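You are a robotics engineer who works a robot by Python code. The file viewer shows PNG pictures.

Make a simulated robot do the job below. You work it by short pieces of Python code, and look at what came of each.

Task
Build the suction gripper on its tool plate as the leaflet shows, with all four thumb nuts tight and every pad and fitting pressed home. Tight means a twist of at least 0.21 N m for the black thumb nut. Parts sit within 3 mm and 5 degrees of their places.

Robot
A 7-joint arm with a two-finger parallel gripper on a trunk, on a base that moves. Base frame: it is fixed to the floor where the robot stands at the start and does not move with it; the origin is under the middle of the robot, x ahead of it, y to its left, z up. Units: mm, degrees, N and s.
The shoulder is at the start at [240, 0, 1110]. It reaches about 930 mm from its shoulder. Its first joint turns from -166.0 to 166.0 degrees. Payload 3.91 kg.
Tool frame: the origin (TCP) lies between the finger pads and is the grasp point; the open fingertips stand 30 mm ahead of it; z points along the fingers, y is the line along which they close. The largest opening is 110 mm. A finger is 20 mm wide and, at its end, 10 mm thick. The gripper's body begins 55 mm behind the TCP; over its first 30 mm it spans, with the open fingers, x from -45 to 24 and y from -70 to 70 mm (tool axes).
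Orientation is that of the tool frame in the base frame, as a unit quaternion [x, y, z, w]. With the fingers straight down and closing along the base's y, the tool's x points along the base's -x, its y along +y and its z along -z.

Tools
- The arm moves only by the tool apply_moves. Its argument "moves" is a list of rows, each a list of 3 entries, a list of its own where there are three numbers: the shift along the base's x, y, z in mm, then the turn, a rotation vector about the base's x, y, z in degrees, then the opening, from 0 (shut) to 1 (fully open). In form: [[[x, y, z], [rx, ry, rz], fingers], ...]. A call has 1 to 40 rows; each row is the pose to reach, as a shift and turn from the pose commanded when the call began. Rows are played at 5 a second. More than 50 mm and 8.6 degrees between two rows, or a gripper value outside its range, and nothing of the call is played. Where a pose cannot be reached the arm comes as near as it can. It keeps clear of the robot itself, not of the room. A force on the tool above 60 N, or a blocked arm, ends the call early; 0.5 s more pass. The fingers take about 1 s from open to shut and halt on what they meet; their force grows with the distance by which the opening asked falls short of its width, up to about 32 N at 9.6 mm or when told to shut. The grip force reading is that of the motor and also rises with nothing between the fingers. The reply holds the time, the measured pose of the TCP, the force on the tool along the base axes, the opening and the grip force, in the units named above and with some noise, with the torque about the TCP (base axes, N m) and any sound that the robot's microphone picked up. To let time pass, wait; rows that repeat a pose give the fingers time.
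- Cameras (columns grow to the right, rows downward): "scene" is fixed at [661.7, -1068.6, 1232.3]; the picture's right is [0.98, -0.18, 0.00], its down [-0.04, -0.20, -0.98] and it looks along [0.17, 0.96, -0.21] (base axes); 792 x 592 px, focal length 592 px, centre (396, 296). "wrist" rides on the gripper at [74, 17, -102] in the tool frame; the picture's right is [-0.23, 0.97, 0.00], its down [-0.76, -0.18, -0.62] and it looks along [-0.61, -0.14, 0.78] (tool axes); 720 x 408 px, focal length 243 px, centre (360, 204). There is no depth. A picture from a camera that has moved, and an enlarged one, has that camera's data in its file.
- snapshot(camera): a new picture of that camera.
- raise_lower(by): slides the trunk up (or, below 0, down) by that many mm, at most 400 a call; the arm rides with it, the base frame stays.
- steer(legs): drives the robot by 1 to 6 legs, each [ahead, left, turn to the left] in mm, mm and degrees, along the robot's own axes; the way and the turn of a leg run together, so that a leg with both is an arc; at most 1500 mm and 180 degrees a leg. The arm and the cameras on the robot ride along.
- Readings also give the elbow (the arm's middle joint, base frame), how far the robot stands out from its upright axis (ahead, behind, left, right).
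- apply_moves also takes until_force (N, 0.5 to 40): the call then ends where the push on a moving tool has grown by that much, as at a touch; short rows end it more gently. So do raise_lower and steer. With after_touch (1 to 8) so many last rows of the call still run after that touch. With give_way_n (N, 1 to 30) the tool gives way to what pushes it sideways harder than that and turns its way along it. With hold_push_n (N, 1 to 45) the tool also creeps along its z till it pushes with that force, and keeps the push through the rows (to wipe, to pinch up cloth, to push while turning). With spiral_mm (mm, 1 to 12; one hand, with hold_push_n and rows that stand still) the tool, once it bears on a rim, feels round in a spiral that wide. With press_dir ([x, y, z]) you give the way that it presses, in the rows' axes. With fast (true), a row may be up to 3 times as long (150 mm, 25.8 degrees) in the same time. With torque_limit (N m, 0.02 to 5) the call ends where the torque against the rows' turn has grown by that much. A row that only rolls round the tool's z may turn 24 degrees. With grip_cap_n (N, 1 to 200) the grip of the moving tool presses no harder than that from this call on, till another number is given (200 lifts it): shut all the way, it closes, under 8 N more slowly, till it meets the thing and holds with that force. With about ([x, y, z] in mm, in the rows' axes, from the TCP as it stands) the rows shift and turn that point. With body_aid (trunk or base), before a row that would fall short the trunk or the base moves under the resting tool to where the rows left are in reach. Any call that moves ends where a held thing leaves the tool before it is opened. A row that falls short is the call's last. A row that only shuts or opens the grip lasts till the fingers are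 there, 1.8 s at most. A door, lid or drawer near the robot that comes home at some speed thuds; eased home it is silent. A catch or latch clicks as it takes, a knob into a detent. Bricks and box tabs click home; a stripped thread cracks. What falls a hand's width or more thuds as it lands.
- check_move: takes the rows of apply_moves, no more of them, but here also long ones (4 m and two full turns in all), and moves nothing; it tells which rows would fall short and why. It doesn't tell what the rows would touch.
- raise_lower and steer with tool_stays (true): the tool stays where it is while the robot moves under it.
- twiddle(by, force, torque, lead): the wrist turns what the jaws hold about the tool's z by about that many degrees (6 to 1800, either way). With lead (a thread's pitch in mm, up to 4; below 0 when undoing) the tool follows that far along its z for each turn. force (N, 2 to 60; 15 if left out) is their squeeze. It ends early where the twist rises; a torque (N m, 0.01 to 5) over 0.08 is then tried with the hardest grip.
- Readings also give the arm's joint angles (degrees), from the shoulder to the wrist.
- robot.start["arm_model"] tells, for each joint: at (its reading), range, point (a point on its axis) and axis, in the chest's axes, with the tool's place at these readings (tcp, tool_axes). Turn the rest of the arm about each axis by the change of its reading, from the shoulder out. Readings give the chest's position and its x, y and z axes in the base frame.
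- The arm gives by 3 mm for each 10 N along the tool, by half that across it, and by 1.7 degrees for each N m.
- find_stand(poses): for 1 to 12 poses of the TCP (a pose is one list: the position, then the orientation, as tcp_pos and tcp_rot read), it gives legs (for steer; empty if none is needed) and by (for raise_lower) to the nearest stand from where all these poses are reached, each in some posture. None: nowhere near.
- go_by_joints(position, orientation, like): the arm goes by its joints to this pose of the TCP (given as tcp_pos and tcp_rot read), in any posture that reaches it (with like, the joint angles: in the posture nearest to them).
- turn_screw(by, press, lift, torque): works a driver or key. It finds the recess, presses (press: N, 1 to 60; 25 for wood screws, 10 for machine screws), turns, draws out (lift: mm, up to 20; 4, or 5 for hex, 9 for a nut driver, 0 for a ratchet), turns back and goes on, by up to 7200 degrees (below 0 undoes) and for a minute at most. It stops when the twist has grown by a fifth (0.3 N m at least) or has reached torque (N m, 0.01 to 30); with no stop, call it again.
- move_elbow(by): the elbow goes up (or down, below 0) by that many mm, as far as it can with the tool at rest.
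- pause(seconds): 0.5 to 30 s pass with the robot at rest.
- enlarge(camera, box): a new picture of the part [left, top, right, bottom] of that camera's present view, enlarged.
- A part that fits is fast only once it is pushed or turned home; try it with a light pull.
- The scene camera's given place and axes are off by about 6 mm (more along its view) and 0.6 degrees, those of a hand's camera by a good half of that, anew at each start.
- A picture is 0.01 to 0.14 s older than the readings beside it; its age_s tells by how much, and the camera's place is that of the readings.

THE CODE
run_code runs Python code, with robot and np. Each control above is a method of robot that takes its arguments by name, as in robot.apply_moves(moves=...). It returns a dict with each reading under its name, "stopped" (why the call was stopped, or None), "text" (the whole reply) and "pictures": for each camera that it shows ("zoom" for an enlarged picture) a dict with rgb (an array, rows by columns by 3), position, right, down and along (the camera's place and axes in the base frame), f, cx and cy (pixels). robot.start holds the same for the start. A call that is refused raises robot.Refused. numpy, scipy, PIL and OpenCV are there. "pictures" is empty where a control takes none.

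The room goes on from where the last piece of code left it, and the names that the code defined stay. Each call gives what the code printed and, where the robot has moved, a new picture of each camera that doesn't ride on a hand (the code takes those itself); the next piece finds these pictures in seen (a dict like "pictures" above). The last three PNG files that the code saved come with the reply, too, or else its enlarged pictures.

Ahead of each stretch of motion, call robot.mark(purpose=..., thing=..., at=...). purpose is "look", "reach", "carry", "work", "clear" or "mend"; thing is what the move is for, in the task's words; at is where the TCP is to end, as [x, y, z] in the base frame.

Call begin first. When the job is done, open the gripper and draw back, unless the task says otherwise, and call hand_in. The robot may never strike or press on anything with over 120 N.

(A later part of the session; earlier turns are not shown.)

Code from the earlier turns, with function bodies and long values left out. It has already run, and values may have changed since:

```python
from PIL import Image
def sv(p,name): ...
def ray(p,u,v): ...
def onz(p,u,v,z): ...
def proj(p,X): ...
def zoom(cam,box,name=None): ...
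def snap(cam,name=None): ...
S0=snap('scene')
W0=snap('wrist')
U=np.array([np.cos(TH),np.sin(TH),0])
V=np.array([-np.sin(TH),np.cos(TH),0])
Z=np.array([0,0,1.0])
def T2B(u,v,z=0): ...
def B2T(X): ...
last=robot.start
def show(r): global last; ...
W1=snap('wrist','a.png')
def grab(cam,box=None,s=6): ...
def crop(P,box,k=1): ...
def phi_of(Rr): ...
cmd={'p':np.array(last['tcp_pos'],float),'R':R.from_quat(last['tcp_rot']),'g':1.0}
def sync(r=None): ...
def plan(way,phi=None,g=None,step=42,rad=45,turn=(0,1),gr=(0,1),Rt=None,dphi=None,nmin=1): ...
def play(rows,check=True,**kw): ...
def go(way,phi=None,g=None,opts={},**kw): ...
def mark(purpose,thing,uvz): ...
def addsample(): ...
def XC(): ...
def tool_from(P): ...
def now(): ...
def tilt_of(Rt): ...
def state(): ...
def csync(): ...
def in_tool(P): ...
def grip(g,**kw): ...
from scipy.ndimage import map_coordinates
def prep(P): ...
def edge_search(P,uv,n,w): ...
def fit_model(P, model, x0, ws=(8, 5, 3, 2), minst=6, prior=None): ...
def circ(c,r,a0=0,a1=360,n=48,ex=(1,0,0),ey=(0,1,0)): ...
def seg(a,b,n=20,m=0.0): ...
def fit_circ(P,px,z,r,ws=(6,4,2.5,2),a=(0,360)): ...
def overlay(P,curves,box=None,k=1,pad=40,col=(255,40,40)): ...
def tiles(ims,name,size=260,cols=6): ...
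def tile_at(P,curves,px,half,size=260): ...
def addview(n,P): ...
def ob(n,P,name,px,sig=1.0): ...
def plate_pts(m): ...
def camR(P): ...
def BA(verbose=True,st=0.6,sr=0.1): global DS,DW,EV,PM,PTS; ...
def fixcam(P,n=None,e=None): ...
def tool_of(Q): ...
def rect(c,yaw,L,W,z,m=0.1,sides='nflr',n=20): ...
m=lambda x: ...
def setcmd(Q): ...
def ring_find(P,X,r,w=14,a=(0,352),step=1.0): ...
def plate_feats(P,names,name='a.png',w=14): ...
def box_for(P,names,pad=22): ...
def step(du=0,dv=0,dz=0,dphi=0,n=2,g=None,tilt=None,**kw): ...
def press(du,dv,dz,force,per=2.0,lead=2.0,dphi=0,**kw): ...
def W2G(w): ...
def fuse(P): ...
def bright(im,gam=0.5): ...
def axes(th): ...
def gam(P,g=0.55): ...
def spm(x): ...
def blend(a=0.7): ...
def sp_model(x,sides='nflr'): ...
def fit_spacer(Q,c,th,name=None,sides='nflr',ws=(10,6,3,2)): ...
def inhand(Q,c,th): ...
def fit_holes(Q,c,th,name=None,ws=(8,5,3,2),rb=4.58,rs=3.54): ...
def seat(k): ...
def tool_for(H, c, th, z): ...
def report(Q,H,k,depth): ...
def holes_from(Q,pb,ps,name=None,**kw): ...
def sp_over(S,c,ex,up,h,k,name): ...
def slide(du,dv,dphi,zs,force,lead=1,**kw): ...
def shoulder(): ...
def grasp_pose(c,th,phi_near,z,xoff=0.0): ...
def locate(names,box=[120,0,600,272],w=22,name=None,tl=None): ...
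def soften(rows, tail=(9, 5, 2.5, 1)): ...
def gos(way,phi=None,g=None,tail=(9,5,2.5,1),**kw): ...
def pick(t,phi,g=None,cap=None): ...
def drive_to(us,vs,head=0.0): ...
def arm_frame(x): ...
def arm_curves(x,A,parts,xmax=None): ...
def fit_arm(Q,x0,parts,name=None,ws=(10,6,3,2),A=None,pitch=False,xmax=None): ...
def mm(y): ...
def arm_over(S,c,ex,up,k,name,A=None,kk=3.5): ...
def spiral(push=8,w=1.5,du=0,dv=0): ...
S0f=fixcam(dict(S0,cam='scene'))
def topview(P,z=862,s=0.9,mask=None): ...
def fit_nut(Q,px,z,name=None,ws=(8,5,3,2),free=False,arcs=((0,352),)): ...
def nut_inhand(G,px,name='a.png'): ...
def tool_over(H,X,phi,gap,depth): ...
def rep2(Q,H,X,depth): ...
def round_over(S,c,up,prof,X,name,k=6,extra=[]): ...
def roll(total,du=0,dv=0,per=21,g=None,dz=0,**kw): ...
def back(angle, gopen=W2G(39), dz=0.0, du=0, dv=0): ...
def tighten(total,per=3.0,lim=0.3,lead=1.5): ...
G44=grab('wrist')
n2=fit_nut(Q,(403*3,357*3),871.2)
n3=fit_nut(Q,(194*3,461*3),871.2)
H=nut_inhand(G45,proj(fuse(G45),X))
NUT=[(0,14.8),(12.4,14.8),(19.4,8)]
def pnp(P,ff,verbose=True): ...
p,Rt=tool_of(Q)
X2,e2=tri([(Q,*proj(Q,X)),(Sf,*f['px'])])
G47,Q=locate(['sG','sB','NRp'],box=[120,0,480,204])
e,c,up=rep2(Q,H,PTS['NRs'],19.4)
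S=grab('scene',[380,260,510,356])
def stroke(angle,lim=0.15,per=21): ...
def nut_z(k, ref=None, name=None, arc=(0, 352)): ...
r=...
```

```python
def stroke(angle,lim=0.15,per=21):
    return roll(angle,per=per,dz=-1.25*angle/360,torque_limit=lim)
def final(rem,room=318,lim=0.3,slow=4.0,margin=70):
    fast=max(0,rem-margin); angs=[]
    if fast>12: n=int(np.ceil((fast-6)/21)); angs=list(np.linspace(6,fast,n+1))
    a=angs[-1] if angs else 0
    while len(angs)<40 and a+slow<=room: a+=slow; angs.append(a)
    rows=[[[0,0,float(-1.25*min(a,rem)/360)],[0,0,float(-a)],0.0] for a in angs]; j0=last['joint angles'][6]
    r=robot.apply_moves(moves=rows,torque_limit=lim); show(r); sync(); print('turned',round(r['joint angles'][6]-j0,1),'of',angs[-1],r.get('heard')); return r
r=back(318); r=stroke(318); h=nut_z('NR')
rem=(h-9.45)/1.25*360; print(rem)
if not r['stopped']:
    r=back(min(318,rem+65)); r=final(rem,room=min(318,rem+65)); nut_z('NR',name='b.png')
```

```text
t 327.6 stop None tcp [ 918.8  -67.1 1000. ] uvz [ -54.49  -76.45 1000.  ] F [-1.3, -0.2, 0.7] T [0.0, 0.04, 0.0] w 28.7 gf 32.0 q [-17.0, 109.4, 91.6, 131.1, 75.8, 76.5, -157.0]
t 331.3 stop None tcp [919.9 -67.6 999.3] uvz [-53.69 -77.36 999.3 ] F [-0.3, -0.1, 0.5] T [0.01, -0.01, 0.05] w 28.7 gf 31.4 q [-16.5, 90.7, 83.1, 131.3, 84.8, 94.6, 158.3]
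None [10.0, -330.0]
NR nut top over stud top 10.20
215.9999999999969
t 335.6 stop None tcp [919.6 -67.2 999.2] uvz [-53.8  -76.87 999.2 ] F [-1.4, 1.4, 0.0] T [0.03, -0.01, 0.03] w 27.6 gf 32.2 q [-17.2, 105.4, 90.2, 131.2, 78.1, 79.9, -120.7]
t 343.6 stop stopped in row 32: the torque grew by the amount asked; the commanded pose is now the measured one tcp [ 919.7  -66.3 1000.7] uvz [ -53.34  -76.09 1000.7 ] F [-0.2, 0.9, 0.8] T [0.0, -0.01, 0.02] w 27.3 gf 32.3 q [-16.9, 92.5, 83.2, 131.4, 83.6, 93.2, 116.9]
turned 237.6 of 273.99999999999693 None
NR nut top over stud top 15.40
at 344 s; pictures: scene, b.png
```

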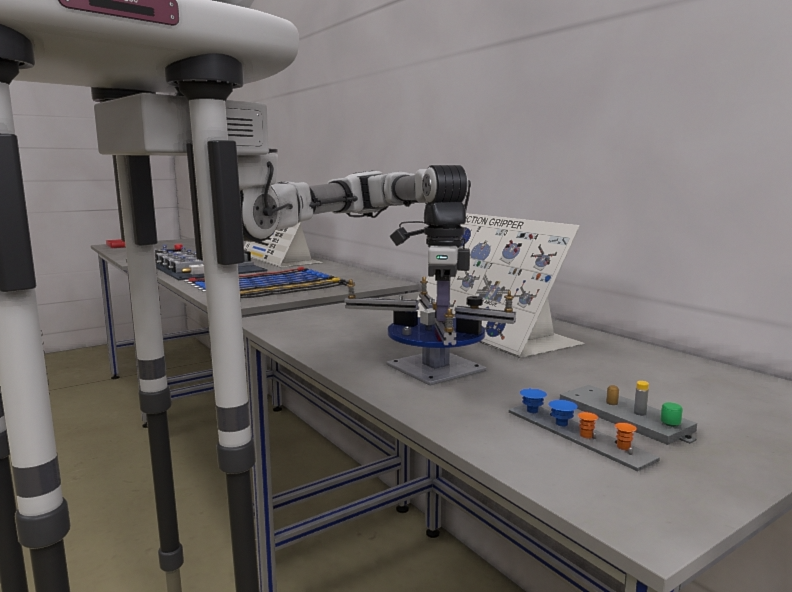

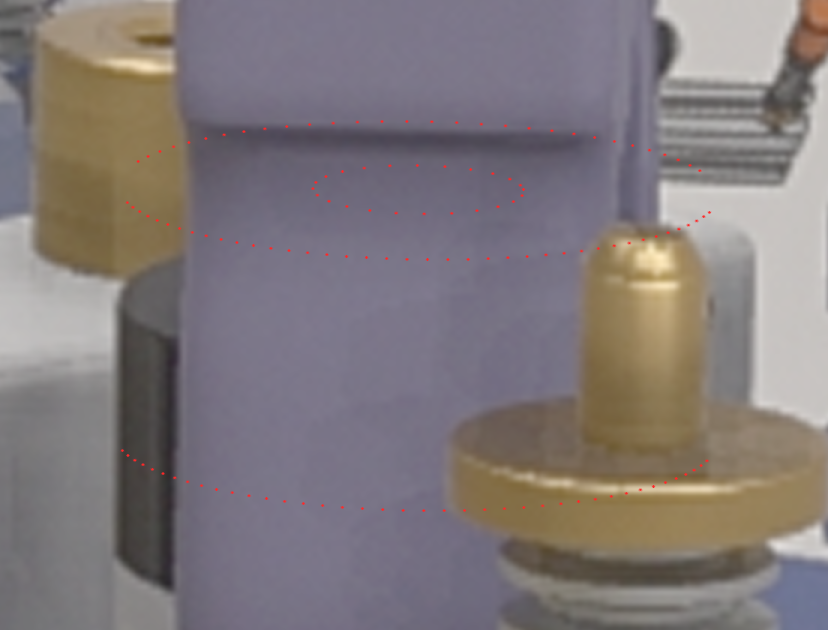

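```python
mark('clear','thumb nut',(-53,-76.5,1070))
r=grip(W2G(46)); sync(); blend(0.5)
r=go([(-53,-76.5,1070)],step=35); nut_z('NR',name='b.png')
wz2=fixcam(dict(zoom('scene',[340,440,560,592],'a.png'),cam='scene'))
```

```text
t 344.4 stop None tcp [ 919.7  -66.3 1000.7] uvz [ -53.34  -76.09 1000.7 ] F [0.5, 0.5, 1.1] T [0.02, -0.02, 0.01] w 46.3 gf 0.0 q [-16.9, 92.5, 83.2, 131.4, 83.6, 93.2, 116.9]
t 345.3 stop None tcp [ 921.8  -66.3 1070.4] uvz [ -51.42  -76.96 1070.4 ] F [0.0, 0.2, 0.0] T [0.01, 0.0, -0.01] w 46.3 gf 0.0 q [-16.1, 97.5, 73.6, 128.3, 73.9, 97.8, 117.4]
 meas-cmd [1.62 0.23 0.4 ] [0.02 0.05 0.04]
NR nut top over stud top 9.60
at 345 s; pictures: scene, b.png, a.png
```

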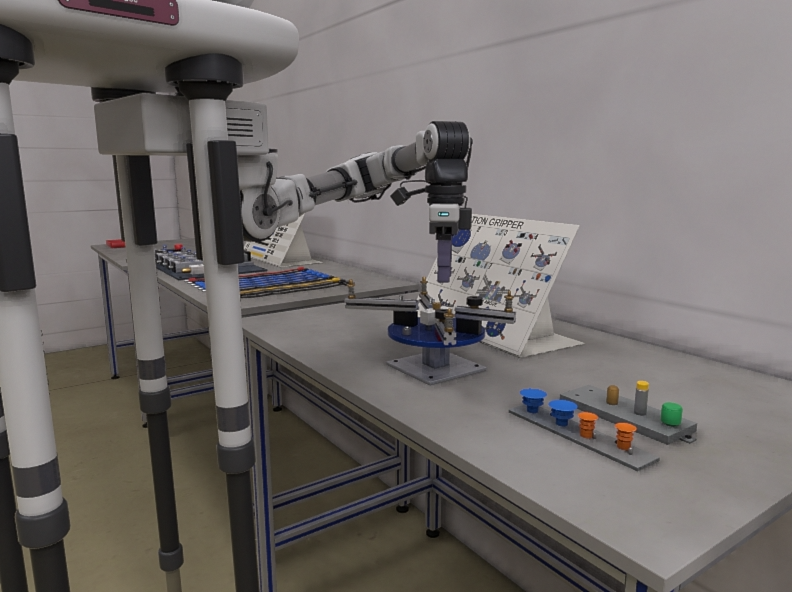

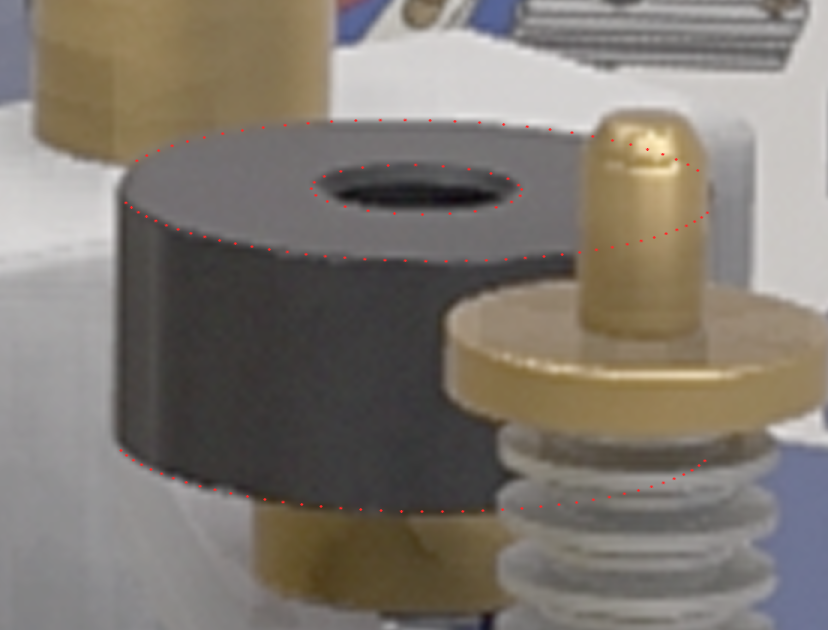

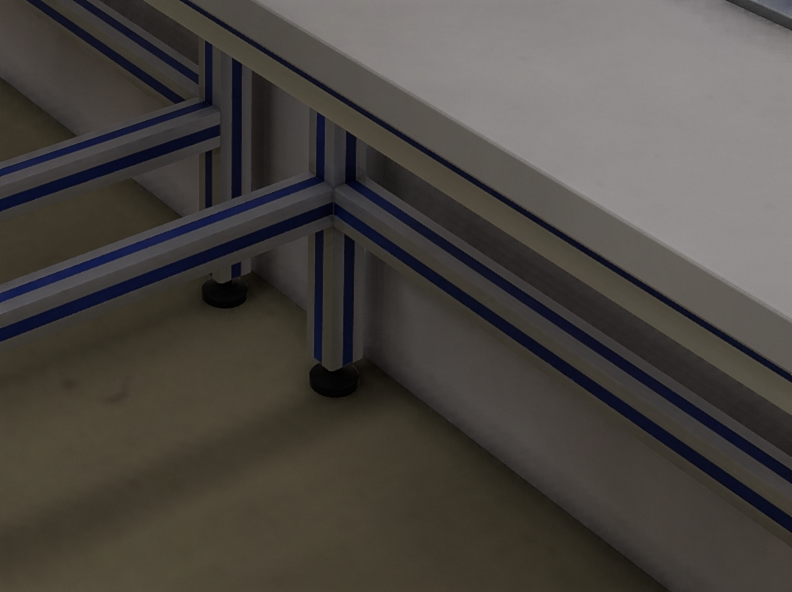

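```python
print([B2T(onz(wz2,*q,2)) for q in [(668,590),(372,358),(5,82),(334,388)]])
S=fixcam(dict(snap('scene'),cam='scene')); print('front-left leg',B2T(onz(S0f,245,572,2)))
print(B2T(n2),B2T(n3))
```

```text
[array([481.13, 174.26,   2.  ]), array([482.47, 565.08,   2.  ]), array([ 469.67, 1273.38,    2.  ]), array([422.4 , 547.95,   2.  ])]
front-left leg [-177.76  729.25    2.  ]
[265.   419.43 871.2 ] [410.37 450.45 871.2 ]
at 345 s; pictures: none, as the robot has not moved
```

```python
Sg=fixcam(grab('scene',[380,100,510,292])); p,Rt=now(); print(phi_of(Rt))
cur=[]
for x in (-60,-45,0,24,60,100): cur.append(seg(p+Rt.apply([x,0,30]),p+Rt.apply([x,0,-260]),30))
Image.fromarray(overlay(Sg,cur,box=[0,0,780,1152],k=1.1)).save('a.png')
Q=fuse(G44)
# leaflet's left edge: a line from its foot corner, in the plane of the sheet
a=onz(Q,506*3,151*3,854); top=T2B(322.3,-62.1,1116.7); foot=T2B(165.3,-62.1,852); nrm=np.cross(top-foot,a-foot); o,d=ray(Q,0,329*3); b=o+d*((a-o)@nrm)/(d@nrm); print(B2T(a),B2T(b),B2T(a+(b-a)*(1117-854)/(b[2]-854)))
```

```text
-42.276181034221565
[187.53 357.19 854.  ] [253.71 353.06 965.91] [ 343.04  347.47 1117.  ]
at 345 s; pictures: a.png
```

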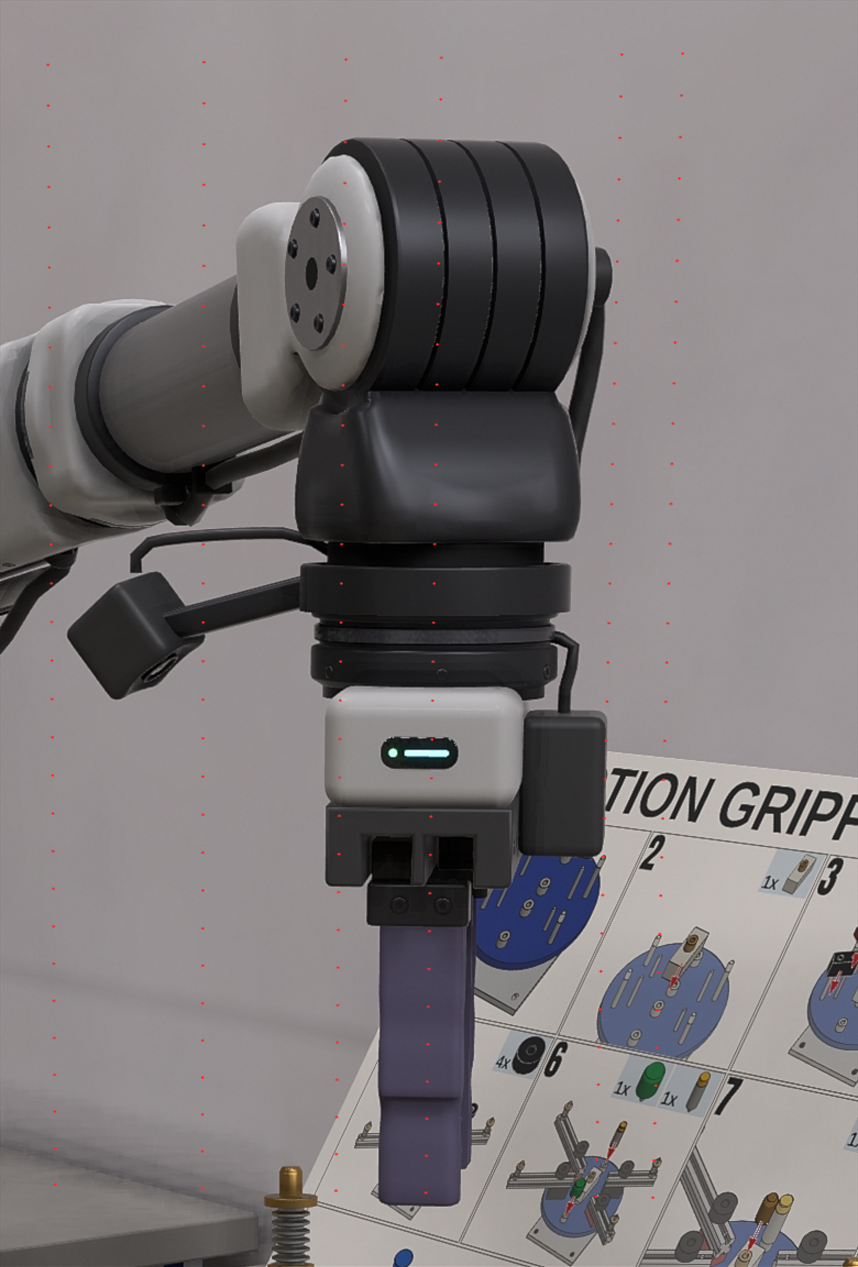

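```python
import inspect
for k,v in PTS.items(): print(k,np.round(B2T(v),1))
print(B2T(n2),B2T(n3),NUT)
print(last['text'])
```

```text
sG [-85.8 -12.2 943.7]
sN [-33.8 -11.6 943.7]
sF [  2.2 -11.2 943.7]
sY [ 54.2 -10.6 943.7]
NLs [-54.   53.1 989.7]
NLs0 [-54.   53.1 932.2]
NLp [-42.3  33.3 977.7]
NLp0 [-42.3  33.3 932.2]
FLs [ 21.   54.  975.7]
FLs0 [ 21.   54.  932.2]
FLp [  9.7  33.9 963.7]
FLp0 [  9.7  33.9 932.2]
NRs [-52.6 -76.8 975.7]
NRs0 [-52.6 -76.8 932.2]
NRp [-41.3 -56.7 963.7]
NRp0 [-41.3 -56.7 932.2]
FRs [ 22.4 -75.9 989.7]
FRs0 [ 22.4 -75.9 932.2]
FRp [ 10.7 -56.1 977.7]
FRp0 [ 10.7 -56.1 932.2]
brn [  86.7 -336.1  893.2]
grn [  87.7 -435.2  895.1]
or1 [ -29.4 -379.1  887.2]
or2 [ -16.9 -431.4  887.2]
pin2 [ -25.9 -448.   866. ]
redB [-120.  -301.   865.5]
redS [-136.4 -317.5  865.6]
sB [-15.7 -11.4 982.1]
scr [  88.6 -463.   858.3]
scrL [  86.6 -254.2  858.1]
tB [  50.8 -454.8  865.3]
tBL [  49.1 -262.7  864.5]
tBL0 [  48.3 -262.8  854.4]
tBfarL [ 124.6 -261.9  864.6]
trayc [ -49.9 -475.7  855.9]
trayc2 [  -0.7 -475.2  855.5]
trayc3 [ -52.2 -246.4  855.4]
yel [  87.6 -385.7  914.6]
[265.   419.43 871.2 ] [410.37 450.45 871.2 ] [(0, 14.8), (12.4, 14.8), (19.4, 8)]
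time: 345.3
tcp_pos: [921.8, -66.3, 1070.4]
tcp_rot: [0.156, 0.988, -0.002, 0.0]
force: [0.0, 0.2, 0.0]
torque: [0.01, 0.0, -0.01]
grip_width: 46.3
grasp_force: 0.0
joint angles: [-16.1, 97.5, 73.6, 128.3, 73.9, 97.8, 117.4]
elbow: [830.3, 277.1, 1215.9]
joints allow a turn about the tool's z of: [50.0, -300.0]
trunk travel left (down, up): [-673.0, 9.0]
robot x, y, heading: [374.6, -104.7, 33.9]
stands out: [661.0, 340.0, 340.0, 340.0]
chest position: [491.7, -27.2, 1157.9]
chest axes: [[0.8312, 0.5559, 0.0], [-0.5559, 0.8312, 0.0001], [0.0, -0.0001, 1.0]]
at 345 s; pictures: none, as the robot has not moved
```

```python
S=robot.snapshot(camera='scene')['pictures']['scene']; 
Image.fromarray(S['rgb']).resize((1584,1184),Image.LANCZOS).save('a.png')
W=robot.snapshot(camera='wrist')['pictures']['wrist']; Image.fromarray(W['rgb']).resize((1440,816),Image.LANCZOS).save('b.png')
print(shoulder(), cmd['g'], B2T(cmd['p']), phi_of(cmd['R']))
```

```text
[-328.7   152.13 1157.9 ] 0.4182 [ -53.   -76.5 1070. ] -42.28300447351893
at 345 s; pictures: a.png, b.png
```

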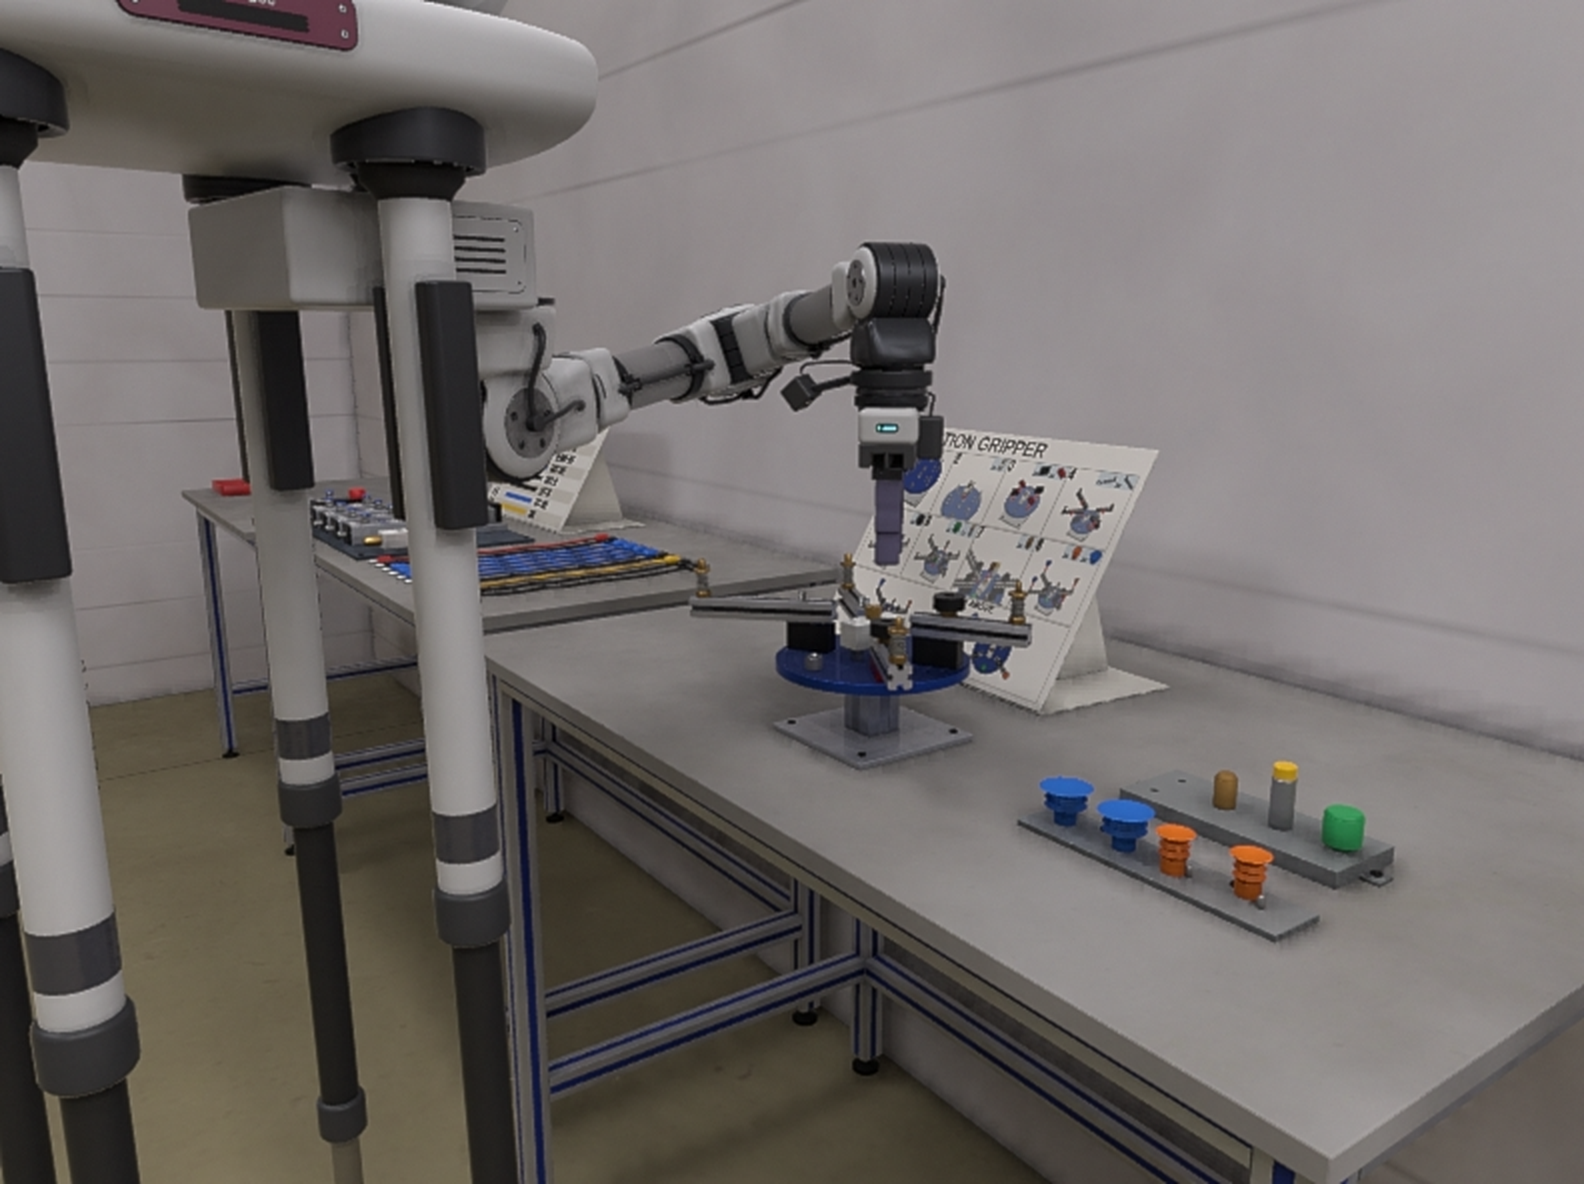

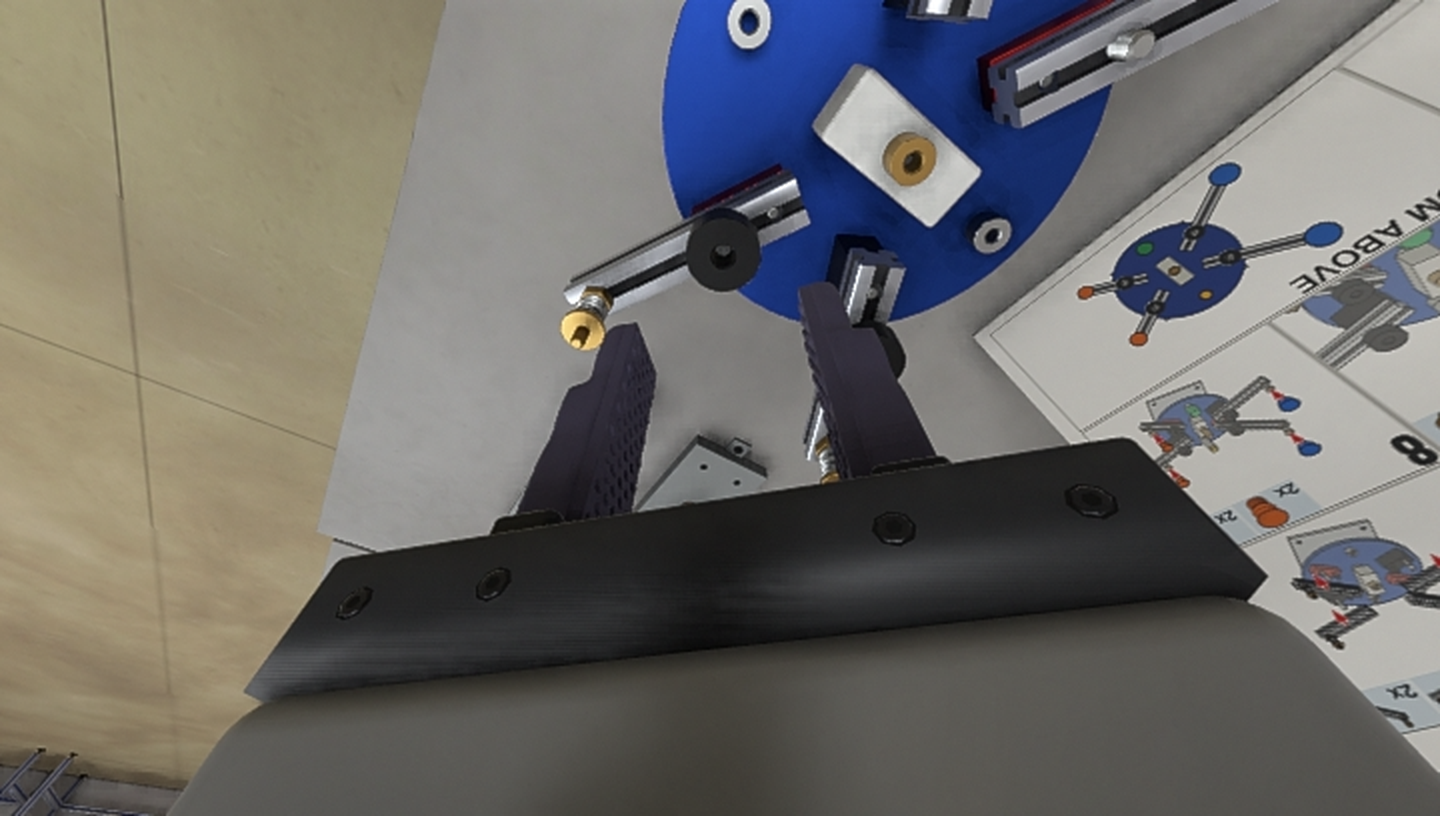

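```python
Sf=fixcam(dict(S,cam='scene'))
print('table FL corner',B2T(onz(Sf,485/2,657/2,852)))
print('table FR corner',B2T(onz(Sf,1328/2,1158/2,852)))
c=np.array([374.6,-104.7]); h=np.radians(34.0)
ex=np.array([np.cos(h),np.sin(h)]); ey=np.array([-np.sin(h),np.cos(h)])
def line(px):
    o,d=ray(Sf,*px); o=o[:2]-c; d=d[:2]; return np.array([o@ex,o@ey]),np.array([d@ex,d@ey])/np.linalg.norm(d)
o1,d1=line((455/2,640/2)); o2,d2=line((292/2,640/2)); o2[1]*=-1; d2[1]*=-1
t=np.linalg.solve(np.c_[d1,-d2],o2-o1); print('front post in robot frame',o1+t[0]*d1,t)
print('post dia',(78/2)/592*t[0]*0.93)
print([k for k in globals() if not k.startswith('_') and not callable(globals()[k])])
```

```text
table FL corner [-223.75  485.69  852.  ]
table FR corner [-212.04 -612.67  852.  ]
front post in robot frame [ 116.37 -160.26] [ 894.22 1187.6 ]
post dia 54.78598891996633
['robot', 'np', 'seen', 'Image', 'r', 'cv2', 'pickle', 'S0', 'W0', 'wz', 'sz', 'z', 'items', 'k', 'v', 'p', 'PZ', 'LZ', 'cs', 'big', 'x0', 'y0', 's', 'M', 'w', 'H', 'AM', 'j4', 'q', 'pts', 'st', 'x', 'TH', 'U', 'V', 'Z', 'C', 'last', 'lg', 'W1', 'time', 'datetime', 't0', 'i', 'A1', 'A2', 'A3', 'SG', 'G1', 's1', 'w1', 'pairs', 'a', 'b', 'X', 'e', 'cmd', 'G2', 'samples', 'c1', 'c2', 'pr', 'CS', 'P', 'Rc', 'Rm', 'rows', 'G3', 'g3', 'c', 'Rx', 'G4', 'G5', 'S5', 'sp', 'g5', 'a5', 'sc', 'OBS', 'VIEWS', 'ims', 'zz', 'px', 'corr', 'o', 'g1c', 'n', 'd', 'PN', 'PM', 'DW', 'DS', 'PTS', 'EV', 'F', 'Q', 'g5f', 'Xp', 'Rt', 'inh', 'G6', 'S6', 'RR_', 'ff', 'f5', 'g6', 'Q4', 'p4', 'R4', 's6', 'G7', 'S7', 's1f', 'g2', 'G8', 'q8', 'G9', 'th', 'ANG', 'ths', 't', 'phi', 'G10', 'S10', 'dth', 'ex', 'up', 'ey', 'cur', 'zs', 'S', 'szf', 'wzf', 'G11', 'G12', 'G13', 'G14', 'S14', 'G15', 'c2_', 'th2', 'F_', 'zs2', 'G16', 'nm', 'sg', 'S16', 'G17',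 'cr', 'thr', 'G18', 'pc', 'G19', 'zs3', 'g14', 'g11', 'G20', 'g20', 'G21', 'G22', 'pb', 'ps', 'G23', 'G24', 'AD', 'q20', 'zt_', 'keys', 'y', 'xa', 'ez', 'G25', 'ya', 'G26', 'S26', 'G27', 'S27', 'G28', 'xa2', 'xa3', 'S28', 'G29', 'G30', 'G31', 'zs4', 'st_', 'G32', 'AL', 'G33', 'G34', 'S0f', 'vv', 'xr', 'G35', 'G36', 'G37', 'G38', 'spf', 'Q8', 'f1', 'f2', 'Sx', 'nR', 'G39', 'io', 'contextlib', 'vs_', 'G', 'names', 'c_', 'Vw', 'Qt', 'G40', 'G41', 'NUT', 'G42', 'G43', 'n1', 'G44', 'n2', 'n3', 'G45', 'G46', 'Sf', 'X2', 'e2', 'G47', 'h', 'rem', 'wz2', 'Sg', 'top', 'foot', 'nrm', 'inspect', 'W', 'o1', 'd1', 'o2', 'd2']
at 345 s; pictures: none, as the robot has not moved
```

```python
print(robot.start['text'][:1500])
Lg=grab('scene',[220,300,480,592],s=6); sv(crop(Lg,[0,0,1560,1752],0.6),'a.png')
for nm in ['W0','W1','A1','A2','A3','w1','s1']:
    o=globals()[nm]
    try: print(nm,type(o),o['rgb'].shape,B2T(o['position']),np.round(o['along'],2))
    except Exception as e: print(nm,type(o))
Image.fromarray(np.vstack([np.asarray(W0['rgb']),np.asarray(W1['rgb'])]).astype(np.uint8)).resize((1080,1224)).save('b.png')
Image.fromarray(np.asarray(S0['rgb']).astype(np.uint8)).resize((1188,888)).save('c.png')
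```

```text
time: 0.0
tcp_pos: [398.4, -270.6, 1159.5]
tcp_rot: [0.0, 1.0, 0.0, 0.001]
force: [-0.5, -0.4, 0.4]
torque: [-0.03, 0.06, 0.01]
grip_width: 109.8
grasp_force: 0.0
joint angles: [-11.7, 113.0, 56.6, 123.3, 51.8, 102.0, 57.3]
elbow: [564.1, 37.7, 1269.5]
trunk travel left (down, up): [-625.0, 57.0]
robot x, y, heading: [0.4, -0.7, -0.5]
stands out: [641.0, 340.0, 340.0, 340.0]
chest position: [140.0, -0.0, 1110.4]
chest axes: [[1.0, 0.0, 0.0], [0.0, 1.0, 0.0], [0.0, 0.0, 1.0]]
W0 <class 'dict'> (408, 720, 3) [-671.29   -1.49 1261.3 ] [ 0.61 -0.14 -0.78]
W1 <class 'dict'> (408, 720, 3) [-211.56 -434.54 1260.9 ] [ 0.61  0.12 -0.78]
A1 <class 'dict'> (408, 720, 3) [-211.56 -434.54 1260.9 ] [ 0.61  0.12 -0.78]
A2 <class 'dict'> (408, 720, 3) [-211.56 -434.54 1260.9 ] [ 0.61  0.12 -0.78]
A3 <class 'dict'> (408, 720, 3) [-211.56 -434.54 1260.9 ] [ 0.61  0.12 -0.78]
w1 <class 'dict'> (1100, 1000, 3) [-211.56 -434.54 1260.9 ] [ 0.61  0.12 -0.78]
s1 <class 'dict'> (950, 1420, 3) [-700.94 -883.42 1232.3 ] [ 0.17  0.96 -0.21]
at 345 s; pictures: a.png, b.png, c.png
```

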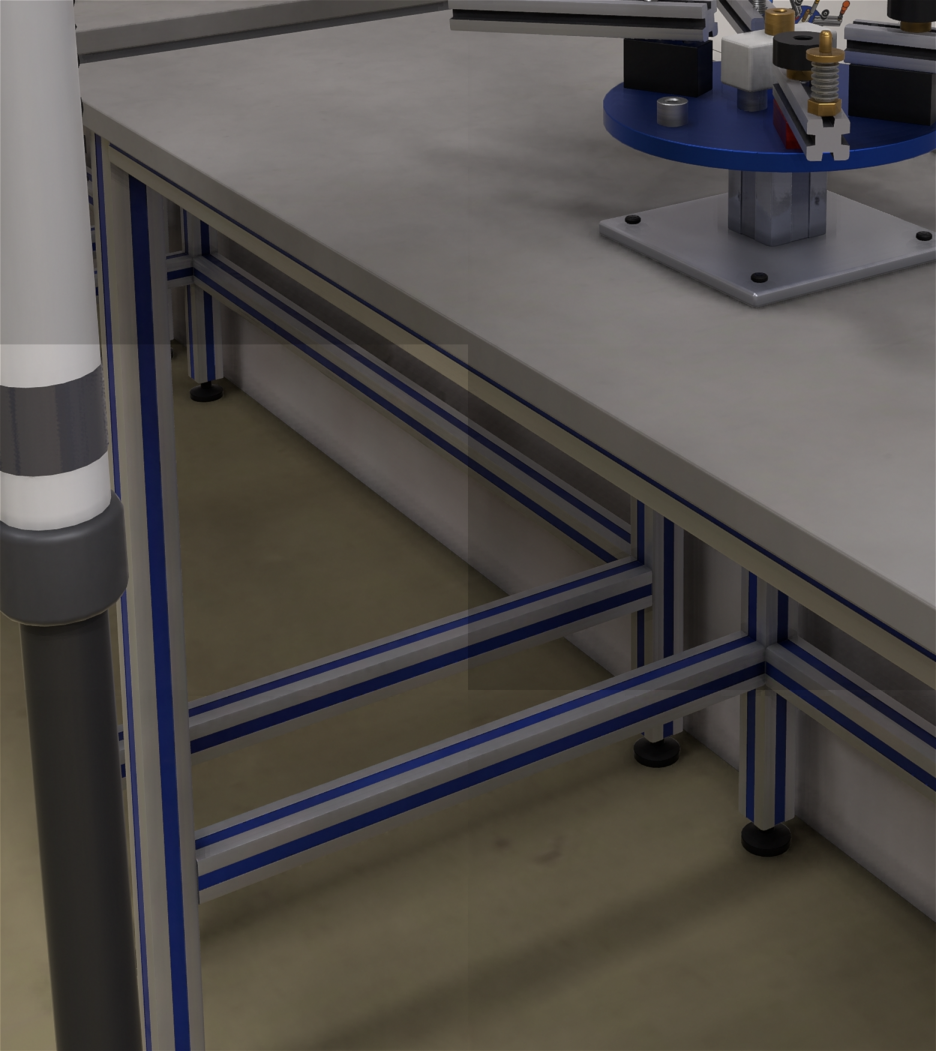

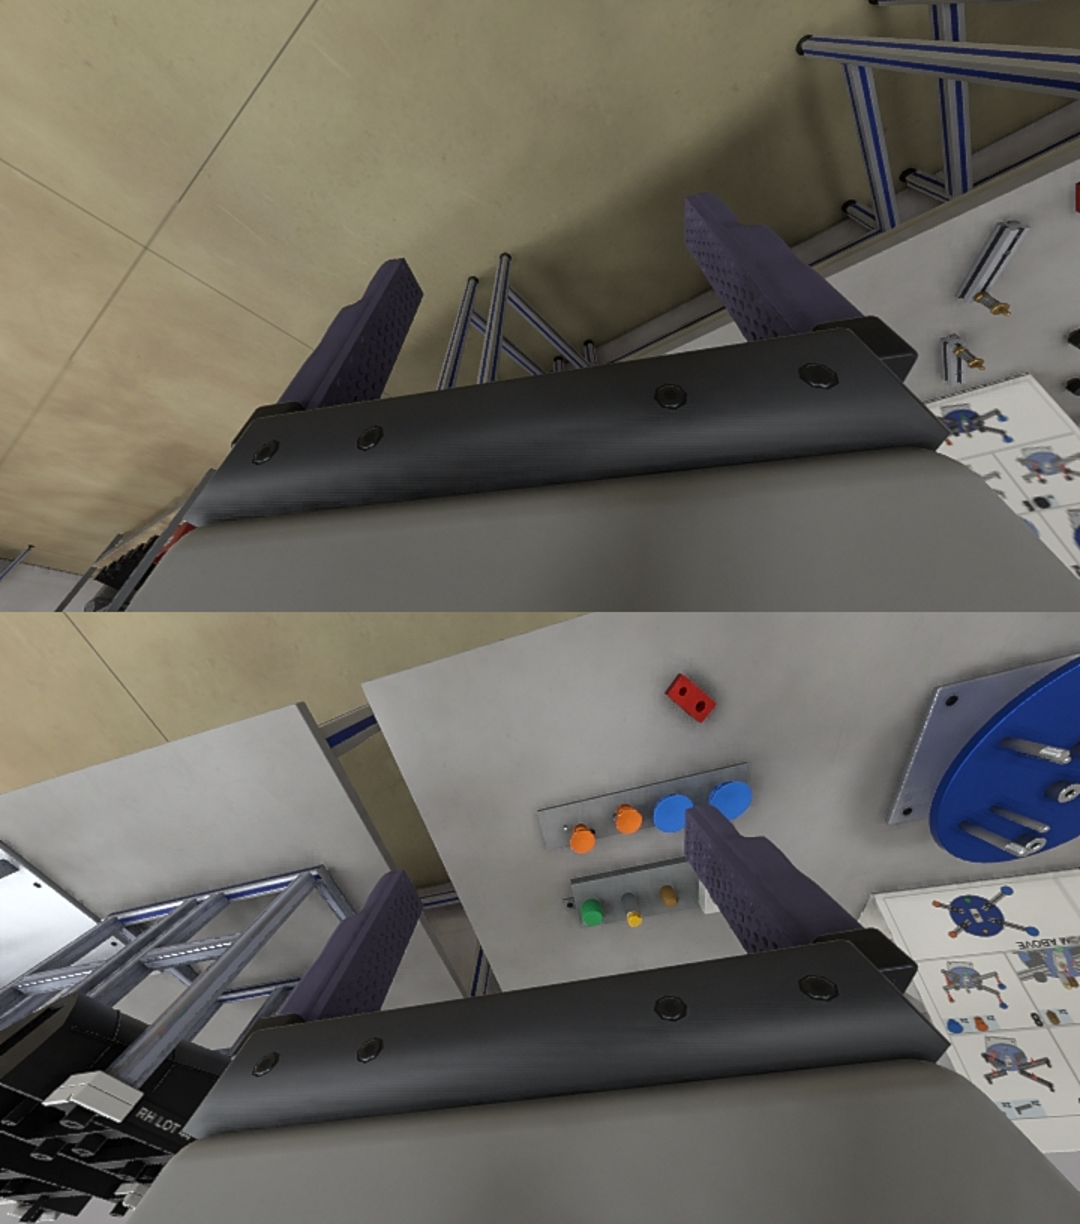

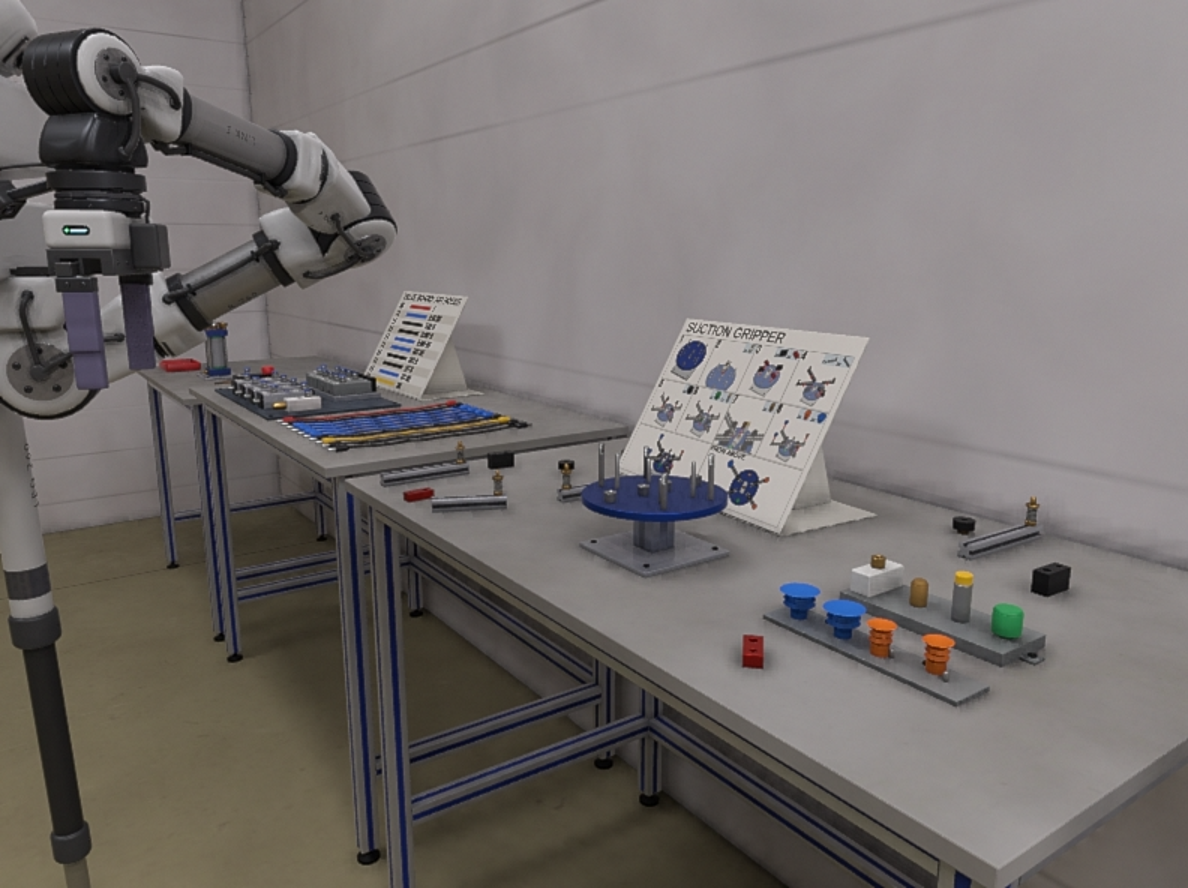

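```python
print('leg foot',B2T(onz(W0,803/1.5,46/1.5,15)),B2T(onz(W0,873/1.5,2/1.5,15)))
S0f_=fixcam(dict(S0,cam='scene')); print('neighbour leg foot',B2T(onz(S0f_,368/1.5,857/1.5,10)),'back leg',B2T(onz(S0f_,650/1.5,800/1.5,10)),B2T(onz(S0f_,604/1.5,764/1.5,10)))
L=[]
for i in range(1,48):
    g=globals().get('G%d'%i)
    if isinstance(g,dict) and 'base' in g:
        b=g['base']; a=np.array(b['along']); L.append((i,b)); print(i,B2T(b['position']),round(np.degrees(np.arctan2(a@V,a@U))))
```

```text
leg foot [-175.17  538.75   15.  ] [-163.9   708.12   15.  ]
neighbour leg foot [-177.68  722.71   10.  ] back leg [423.64 546.61  10.  ] [420.52 725.53  10.  ]
1 [-211.56 -434.54 1260.9 ] -13
2 [  -2.12 -275.65 1133.1 ] -13
3 [  12.32 -263.84  998.5 ] -13
4 [  12.72 -263.92  999.5 ] -13
5 [ -80.38 -110.95 1153.8 ] -14
6 [ -88.85    5.88 1096.  ] -12
7 [ -93.02    3.93 1090.8 ] -12
8 [ 195.9 -357.6 1066.5] -15
9 [ 201.91 -357.9   990.6 ] -15
10 [  38.04 -137.87 1133.1 ] 107
11 [   6.39  -48.31 1140.3 ] 107
12 [ 112.12  483.06 1066.5 ] 163
13 [113.36 485.57 991.4 ] 162
14 [ -70.57  113.93 1136.5 ] -73
15 [ -69.61  116.79 1117.3 ] -73
16 [ -69.44  114.96 1118.1 ] -73
17 [ -63.06 -270.41 1032.1 ] -148
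18 [ -63.1  -269.51  985.4 ] -148
19 [  69.     99.85 1116.2 ] -133
20 [ -57.65  326.01 1135.1 ] -113
21 [ -90.31  385.63 1038.  ] 172
22 [-90.59 385.98 987.  ] 172
23 [ -98.18 -124.86 1117.1 ] 47
24 [ -79.81  261.62 1045.6 ] 143
25 [-78.94 259.91 986.1 ] 143
26 [  48.84 -154.04 1129.3 ] 107
27 [  48.15 -153.62 1115.2 ] 107
28 [  47.29 -153.34 1112.1 ] 107
29 [ 154.59  235.22 1044.  ] 166
30 [155.96 236.8  985.9 ] 165
31 [  -4.02  -25.18 1115.1 ] -133
32 [ -69.32  488.73 1048.3 ] 167
33 [-67.26 487.47 985.1 ] 167
34 [  77.11  117.81 1117.2 ] -133
35 [ 409.87 -277.12 1047.  ] 166
36 [ 413.19 -274.89  985.5 ] 166
37 [ -82.68  134.   1128.7 ] -72
38 [ -83.97  132.6  1111.7 ] -72
39 [ 394.39 -116.52 1026.6 ] -97
40 [ 396.82 -116.74  985.9 ] -98
41 [  14.59   -1.21 1130.1 ] -85
42 [  15.86   -0.36 1122.5 ] -85
43 [ -22.09  -14.17 1114.3 ] -54
44 [ 101.93  336.79 1051.4 ] 77
45 [103.76 337.94 987.1 ] 77
46 [   3.47  -25.37 1115.2 ] -137
47 [   3.04  -25.84 1105.7 ] -137
at 345 s; pictures: none, as the robot has not moved
```

```python
D=dict(L)
im=np.vstack([np.hstack([D[17]['rgb'],D[21]['rgb']]),np.hstack([D[32]['rgb'],D[19]['rgb']]),np.hstack([D[20]['rgb'],D[46]['rgb']])]).astype(np.uint8)
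Image.fromarray(im).save('a.png')
```

```text
at 345 s; pictures: a.png
```

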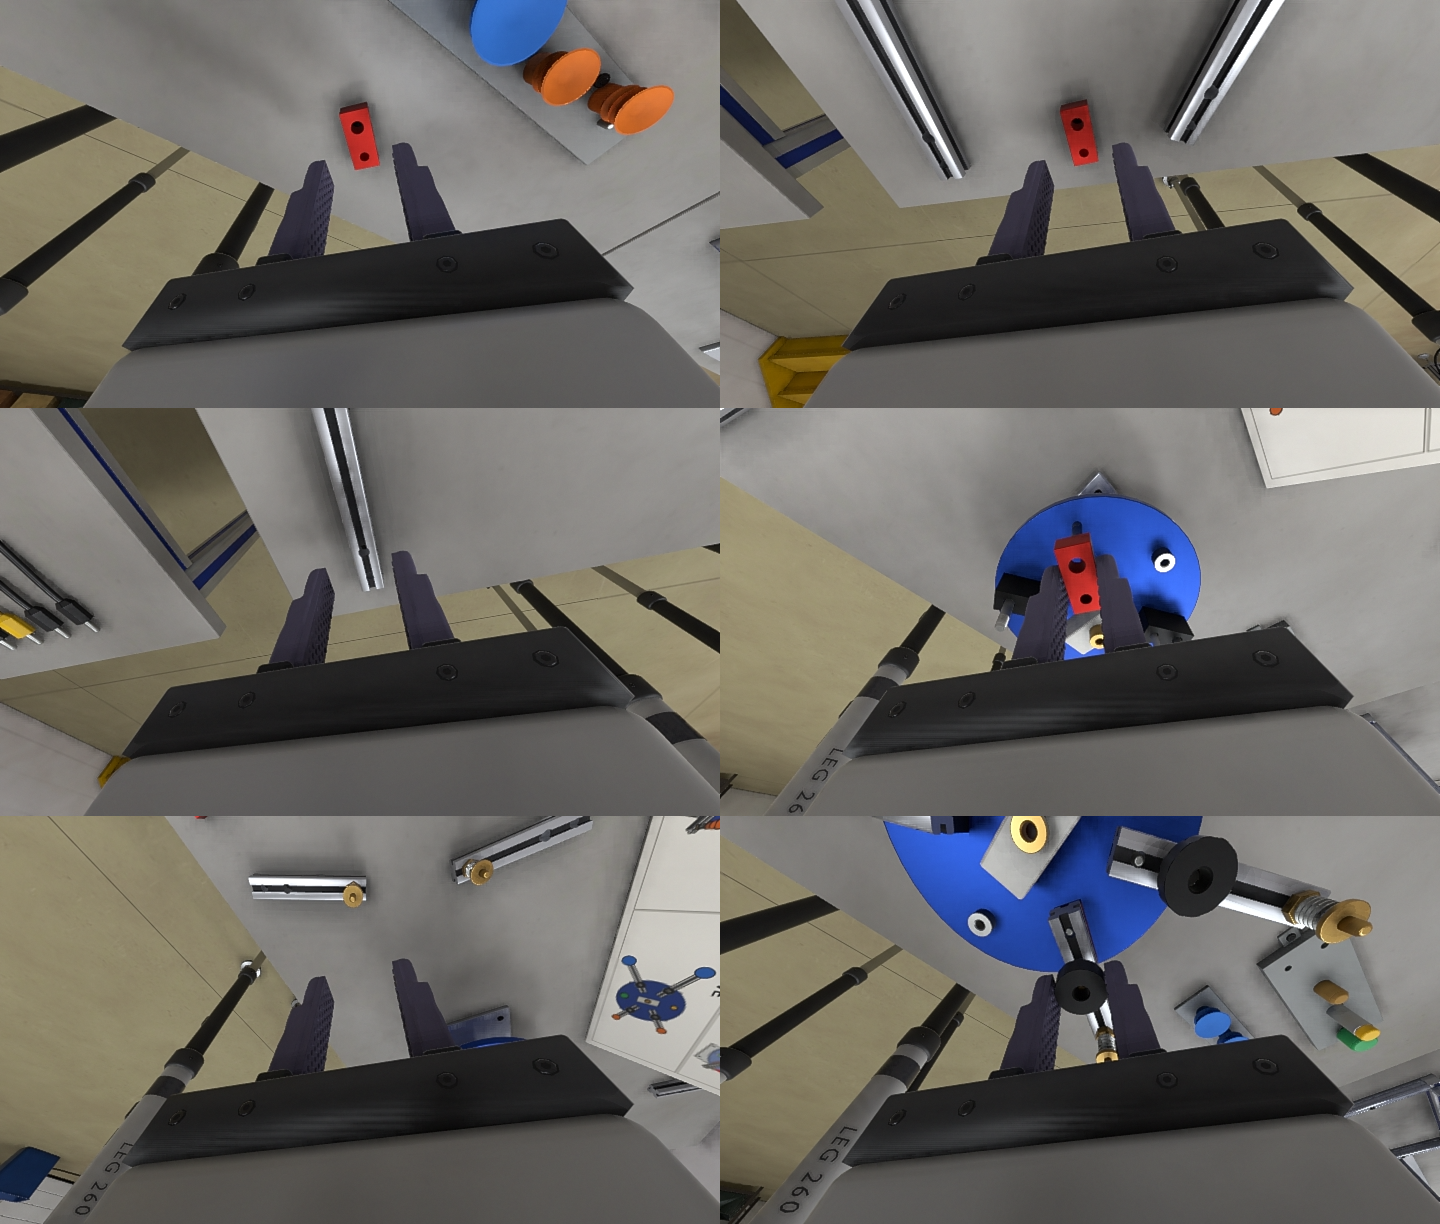

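```python
mark('reach','black thumb nut',(265,419.4,885.5))
r=drive_to(-258,325,10)
print(B2T(cmd['p']),phi_of(cmd['R']))
dphi=(270-phi_of(cmd['R']))%360; print(dphi)
rows=plan([(120,442,1050),(250,442,985),(265,419.4,950)],phi=270,g=W2G(48),dphi=dphi,rad=70)
print(len(rows),robot.check_move(moves=rows)['text'])
```

```text
t 347.2 stop None tcp [ 916.6  119.4 1069. ] uvz [  20.25   94.43 1069.  ] F [-0.2, 0.1, -0.4] T [0.01, 0.01, 0.01] w 46.3 gf 0.0 q [-16.2, 97.4, 73.6, 128.3, 73.9, 97.7, 117.4]
leg [ 98.9 156.2   0. ] shoulder [-257.16  322.7  1157.12] [370.7, 80.6, 33.8]
[  20.02   93.79 1069.04] -42.31065572791414
312.31065572791414
40 would fall short: row 23, 24, 25, 26, 27, 28, 29, 30, 31, 32, 33, 34, 35, 36, 37, 38, 39, 40 (row 23: joint 6, 7 at its end (1 is at the shoulder); short by 7.0 mm and 170.0 degrees; another posture of the arm reaches the last pose; with body_aid the robot looks for a place from which the rows are in reach)
at 347 s; pictures: scene
```

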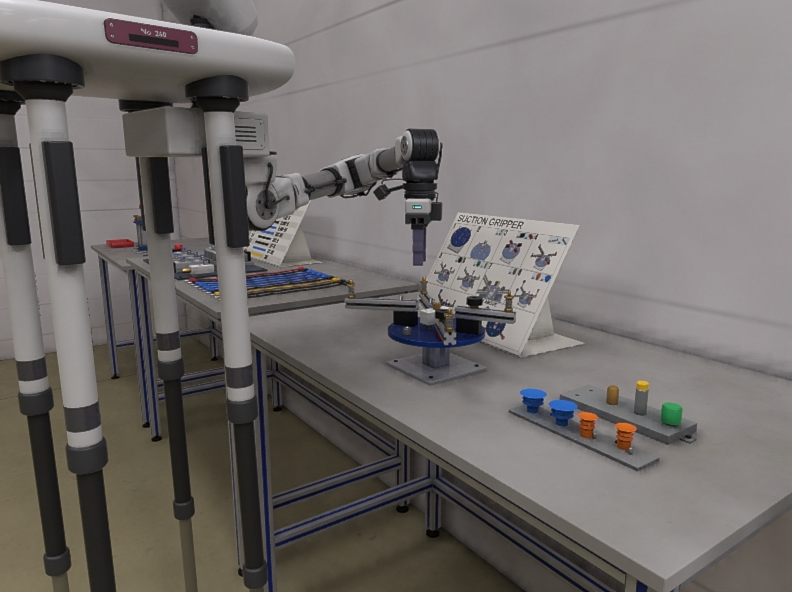

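```python
def unwrap_rows(rows):
    prev=np.zeros(3)
    for r_ in rows:
        v=np.array(r_[1]); n=np.linalg.norm(v)
        if n>1e-6:
            alt=v*(1-360/n)
            if np.linalg.norm(alt-prev)<np.linalg.norm(v-prev): v=alt
        r_[1]=[round(float(x),3) for x in v]; prev=v
    return rows
_plan0=plan
def plan(*a,**k): return unwrap_rows(_plan0(*a,**k))
rows=plan([(120,442,1050),(250,442,985),(265,419.4,950)],phi=270,g=W2G(48),dphi=dphi,rad=70)
print(rows[20:24],rows[-1])
r=play(rows)
if r:
    addsample(); state()
    G48=grab('wrist',[240,68,480,272]); sv(crop(G48,[0,0,1440,1224],0.6),'a.png')
    print(proj(fuse(G48),n2))
    W=G48['base']; Image.fromarray(W['rgb']).resize((1440,816),Image.LANCZOS).save('b.png')
```

```text
[[[-40.02, 275.01, -14.6], [0.046, 0.183, 164.267], 0.4278], [[-41.99, 288.59, -15.33], [0.036, 0.203, 172.379], 0.4282], [[-43.39, 302.21, -16.34], [0.023, 0.224, 180.491], 0.4287], [[-43.39, 315.84, -18.04], [0.008, 0.246, 188.603], 0.4292]] [[89.29, 397.58, -119.04], [-1.447, 0.838, 312.306], 0.4364]
t 355.7 stop None tcp [1005.9  517.   950.3] uvz [265.26 420.06 950.3 ] F [-0.5, -1.1, 0.3] T [0.05, 0.0, 0.0] w 47.9 gf 0.1 q [-47.1, 106.1, 105.2, 96.7, 74.8, 73.6, -125.7]
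 meas-cmd [-0.04  0.7   0.3 ] [-0.19  0.12  0.04]
 est uvz [266.1  419.43 949.9 ] phi -90.08 tilt [-0.25 -0.1 ]
[725.19 394.03]
at 356 s; pictures: scene, a.png, b.png
```

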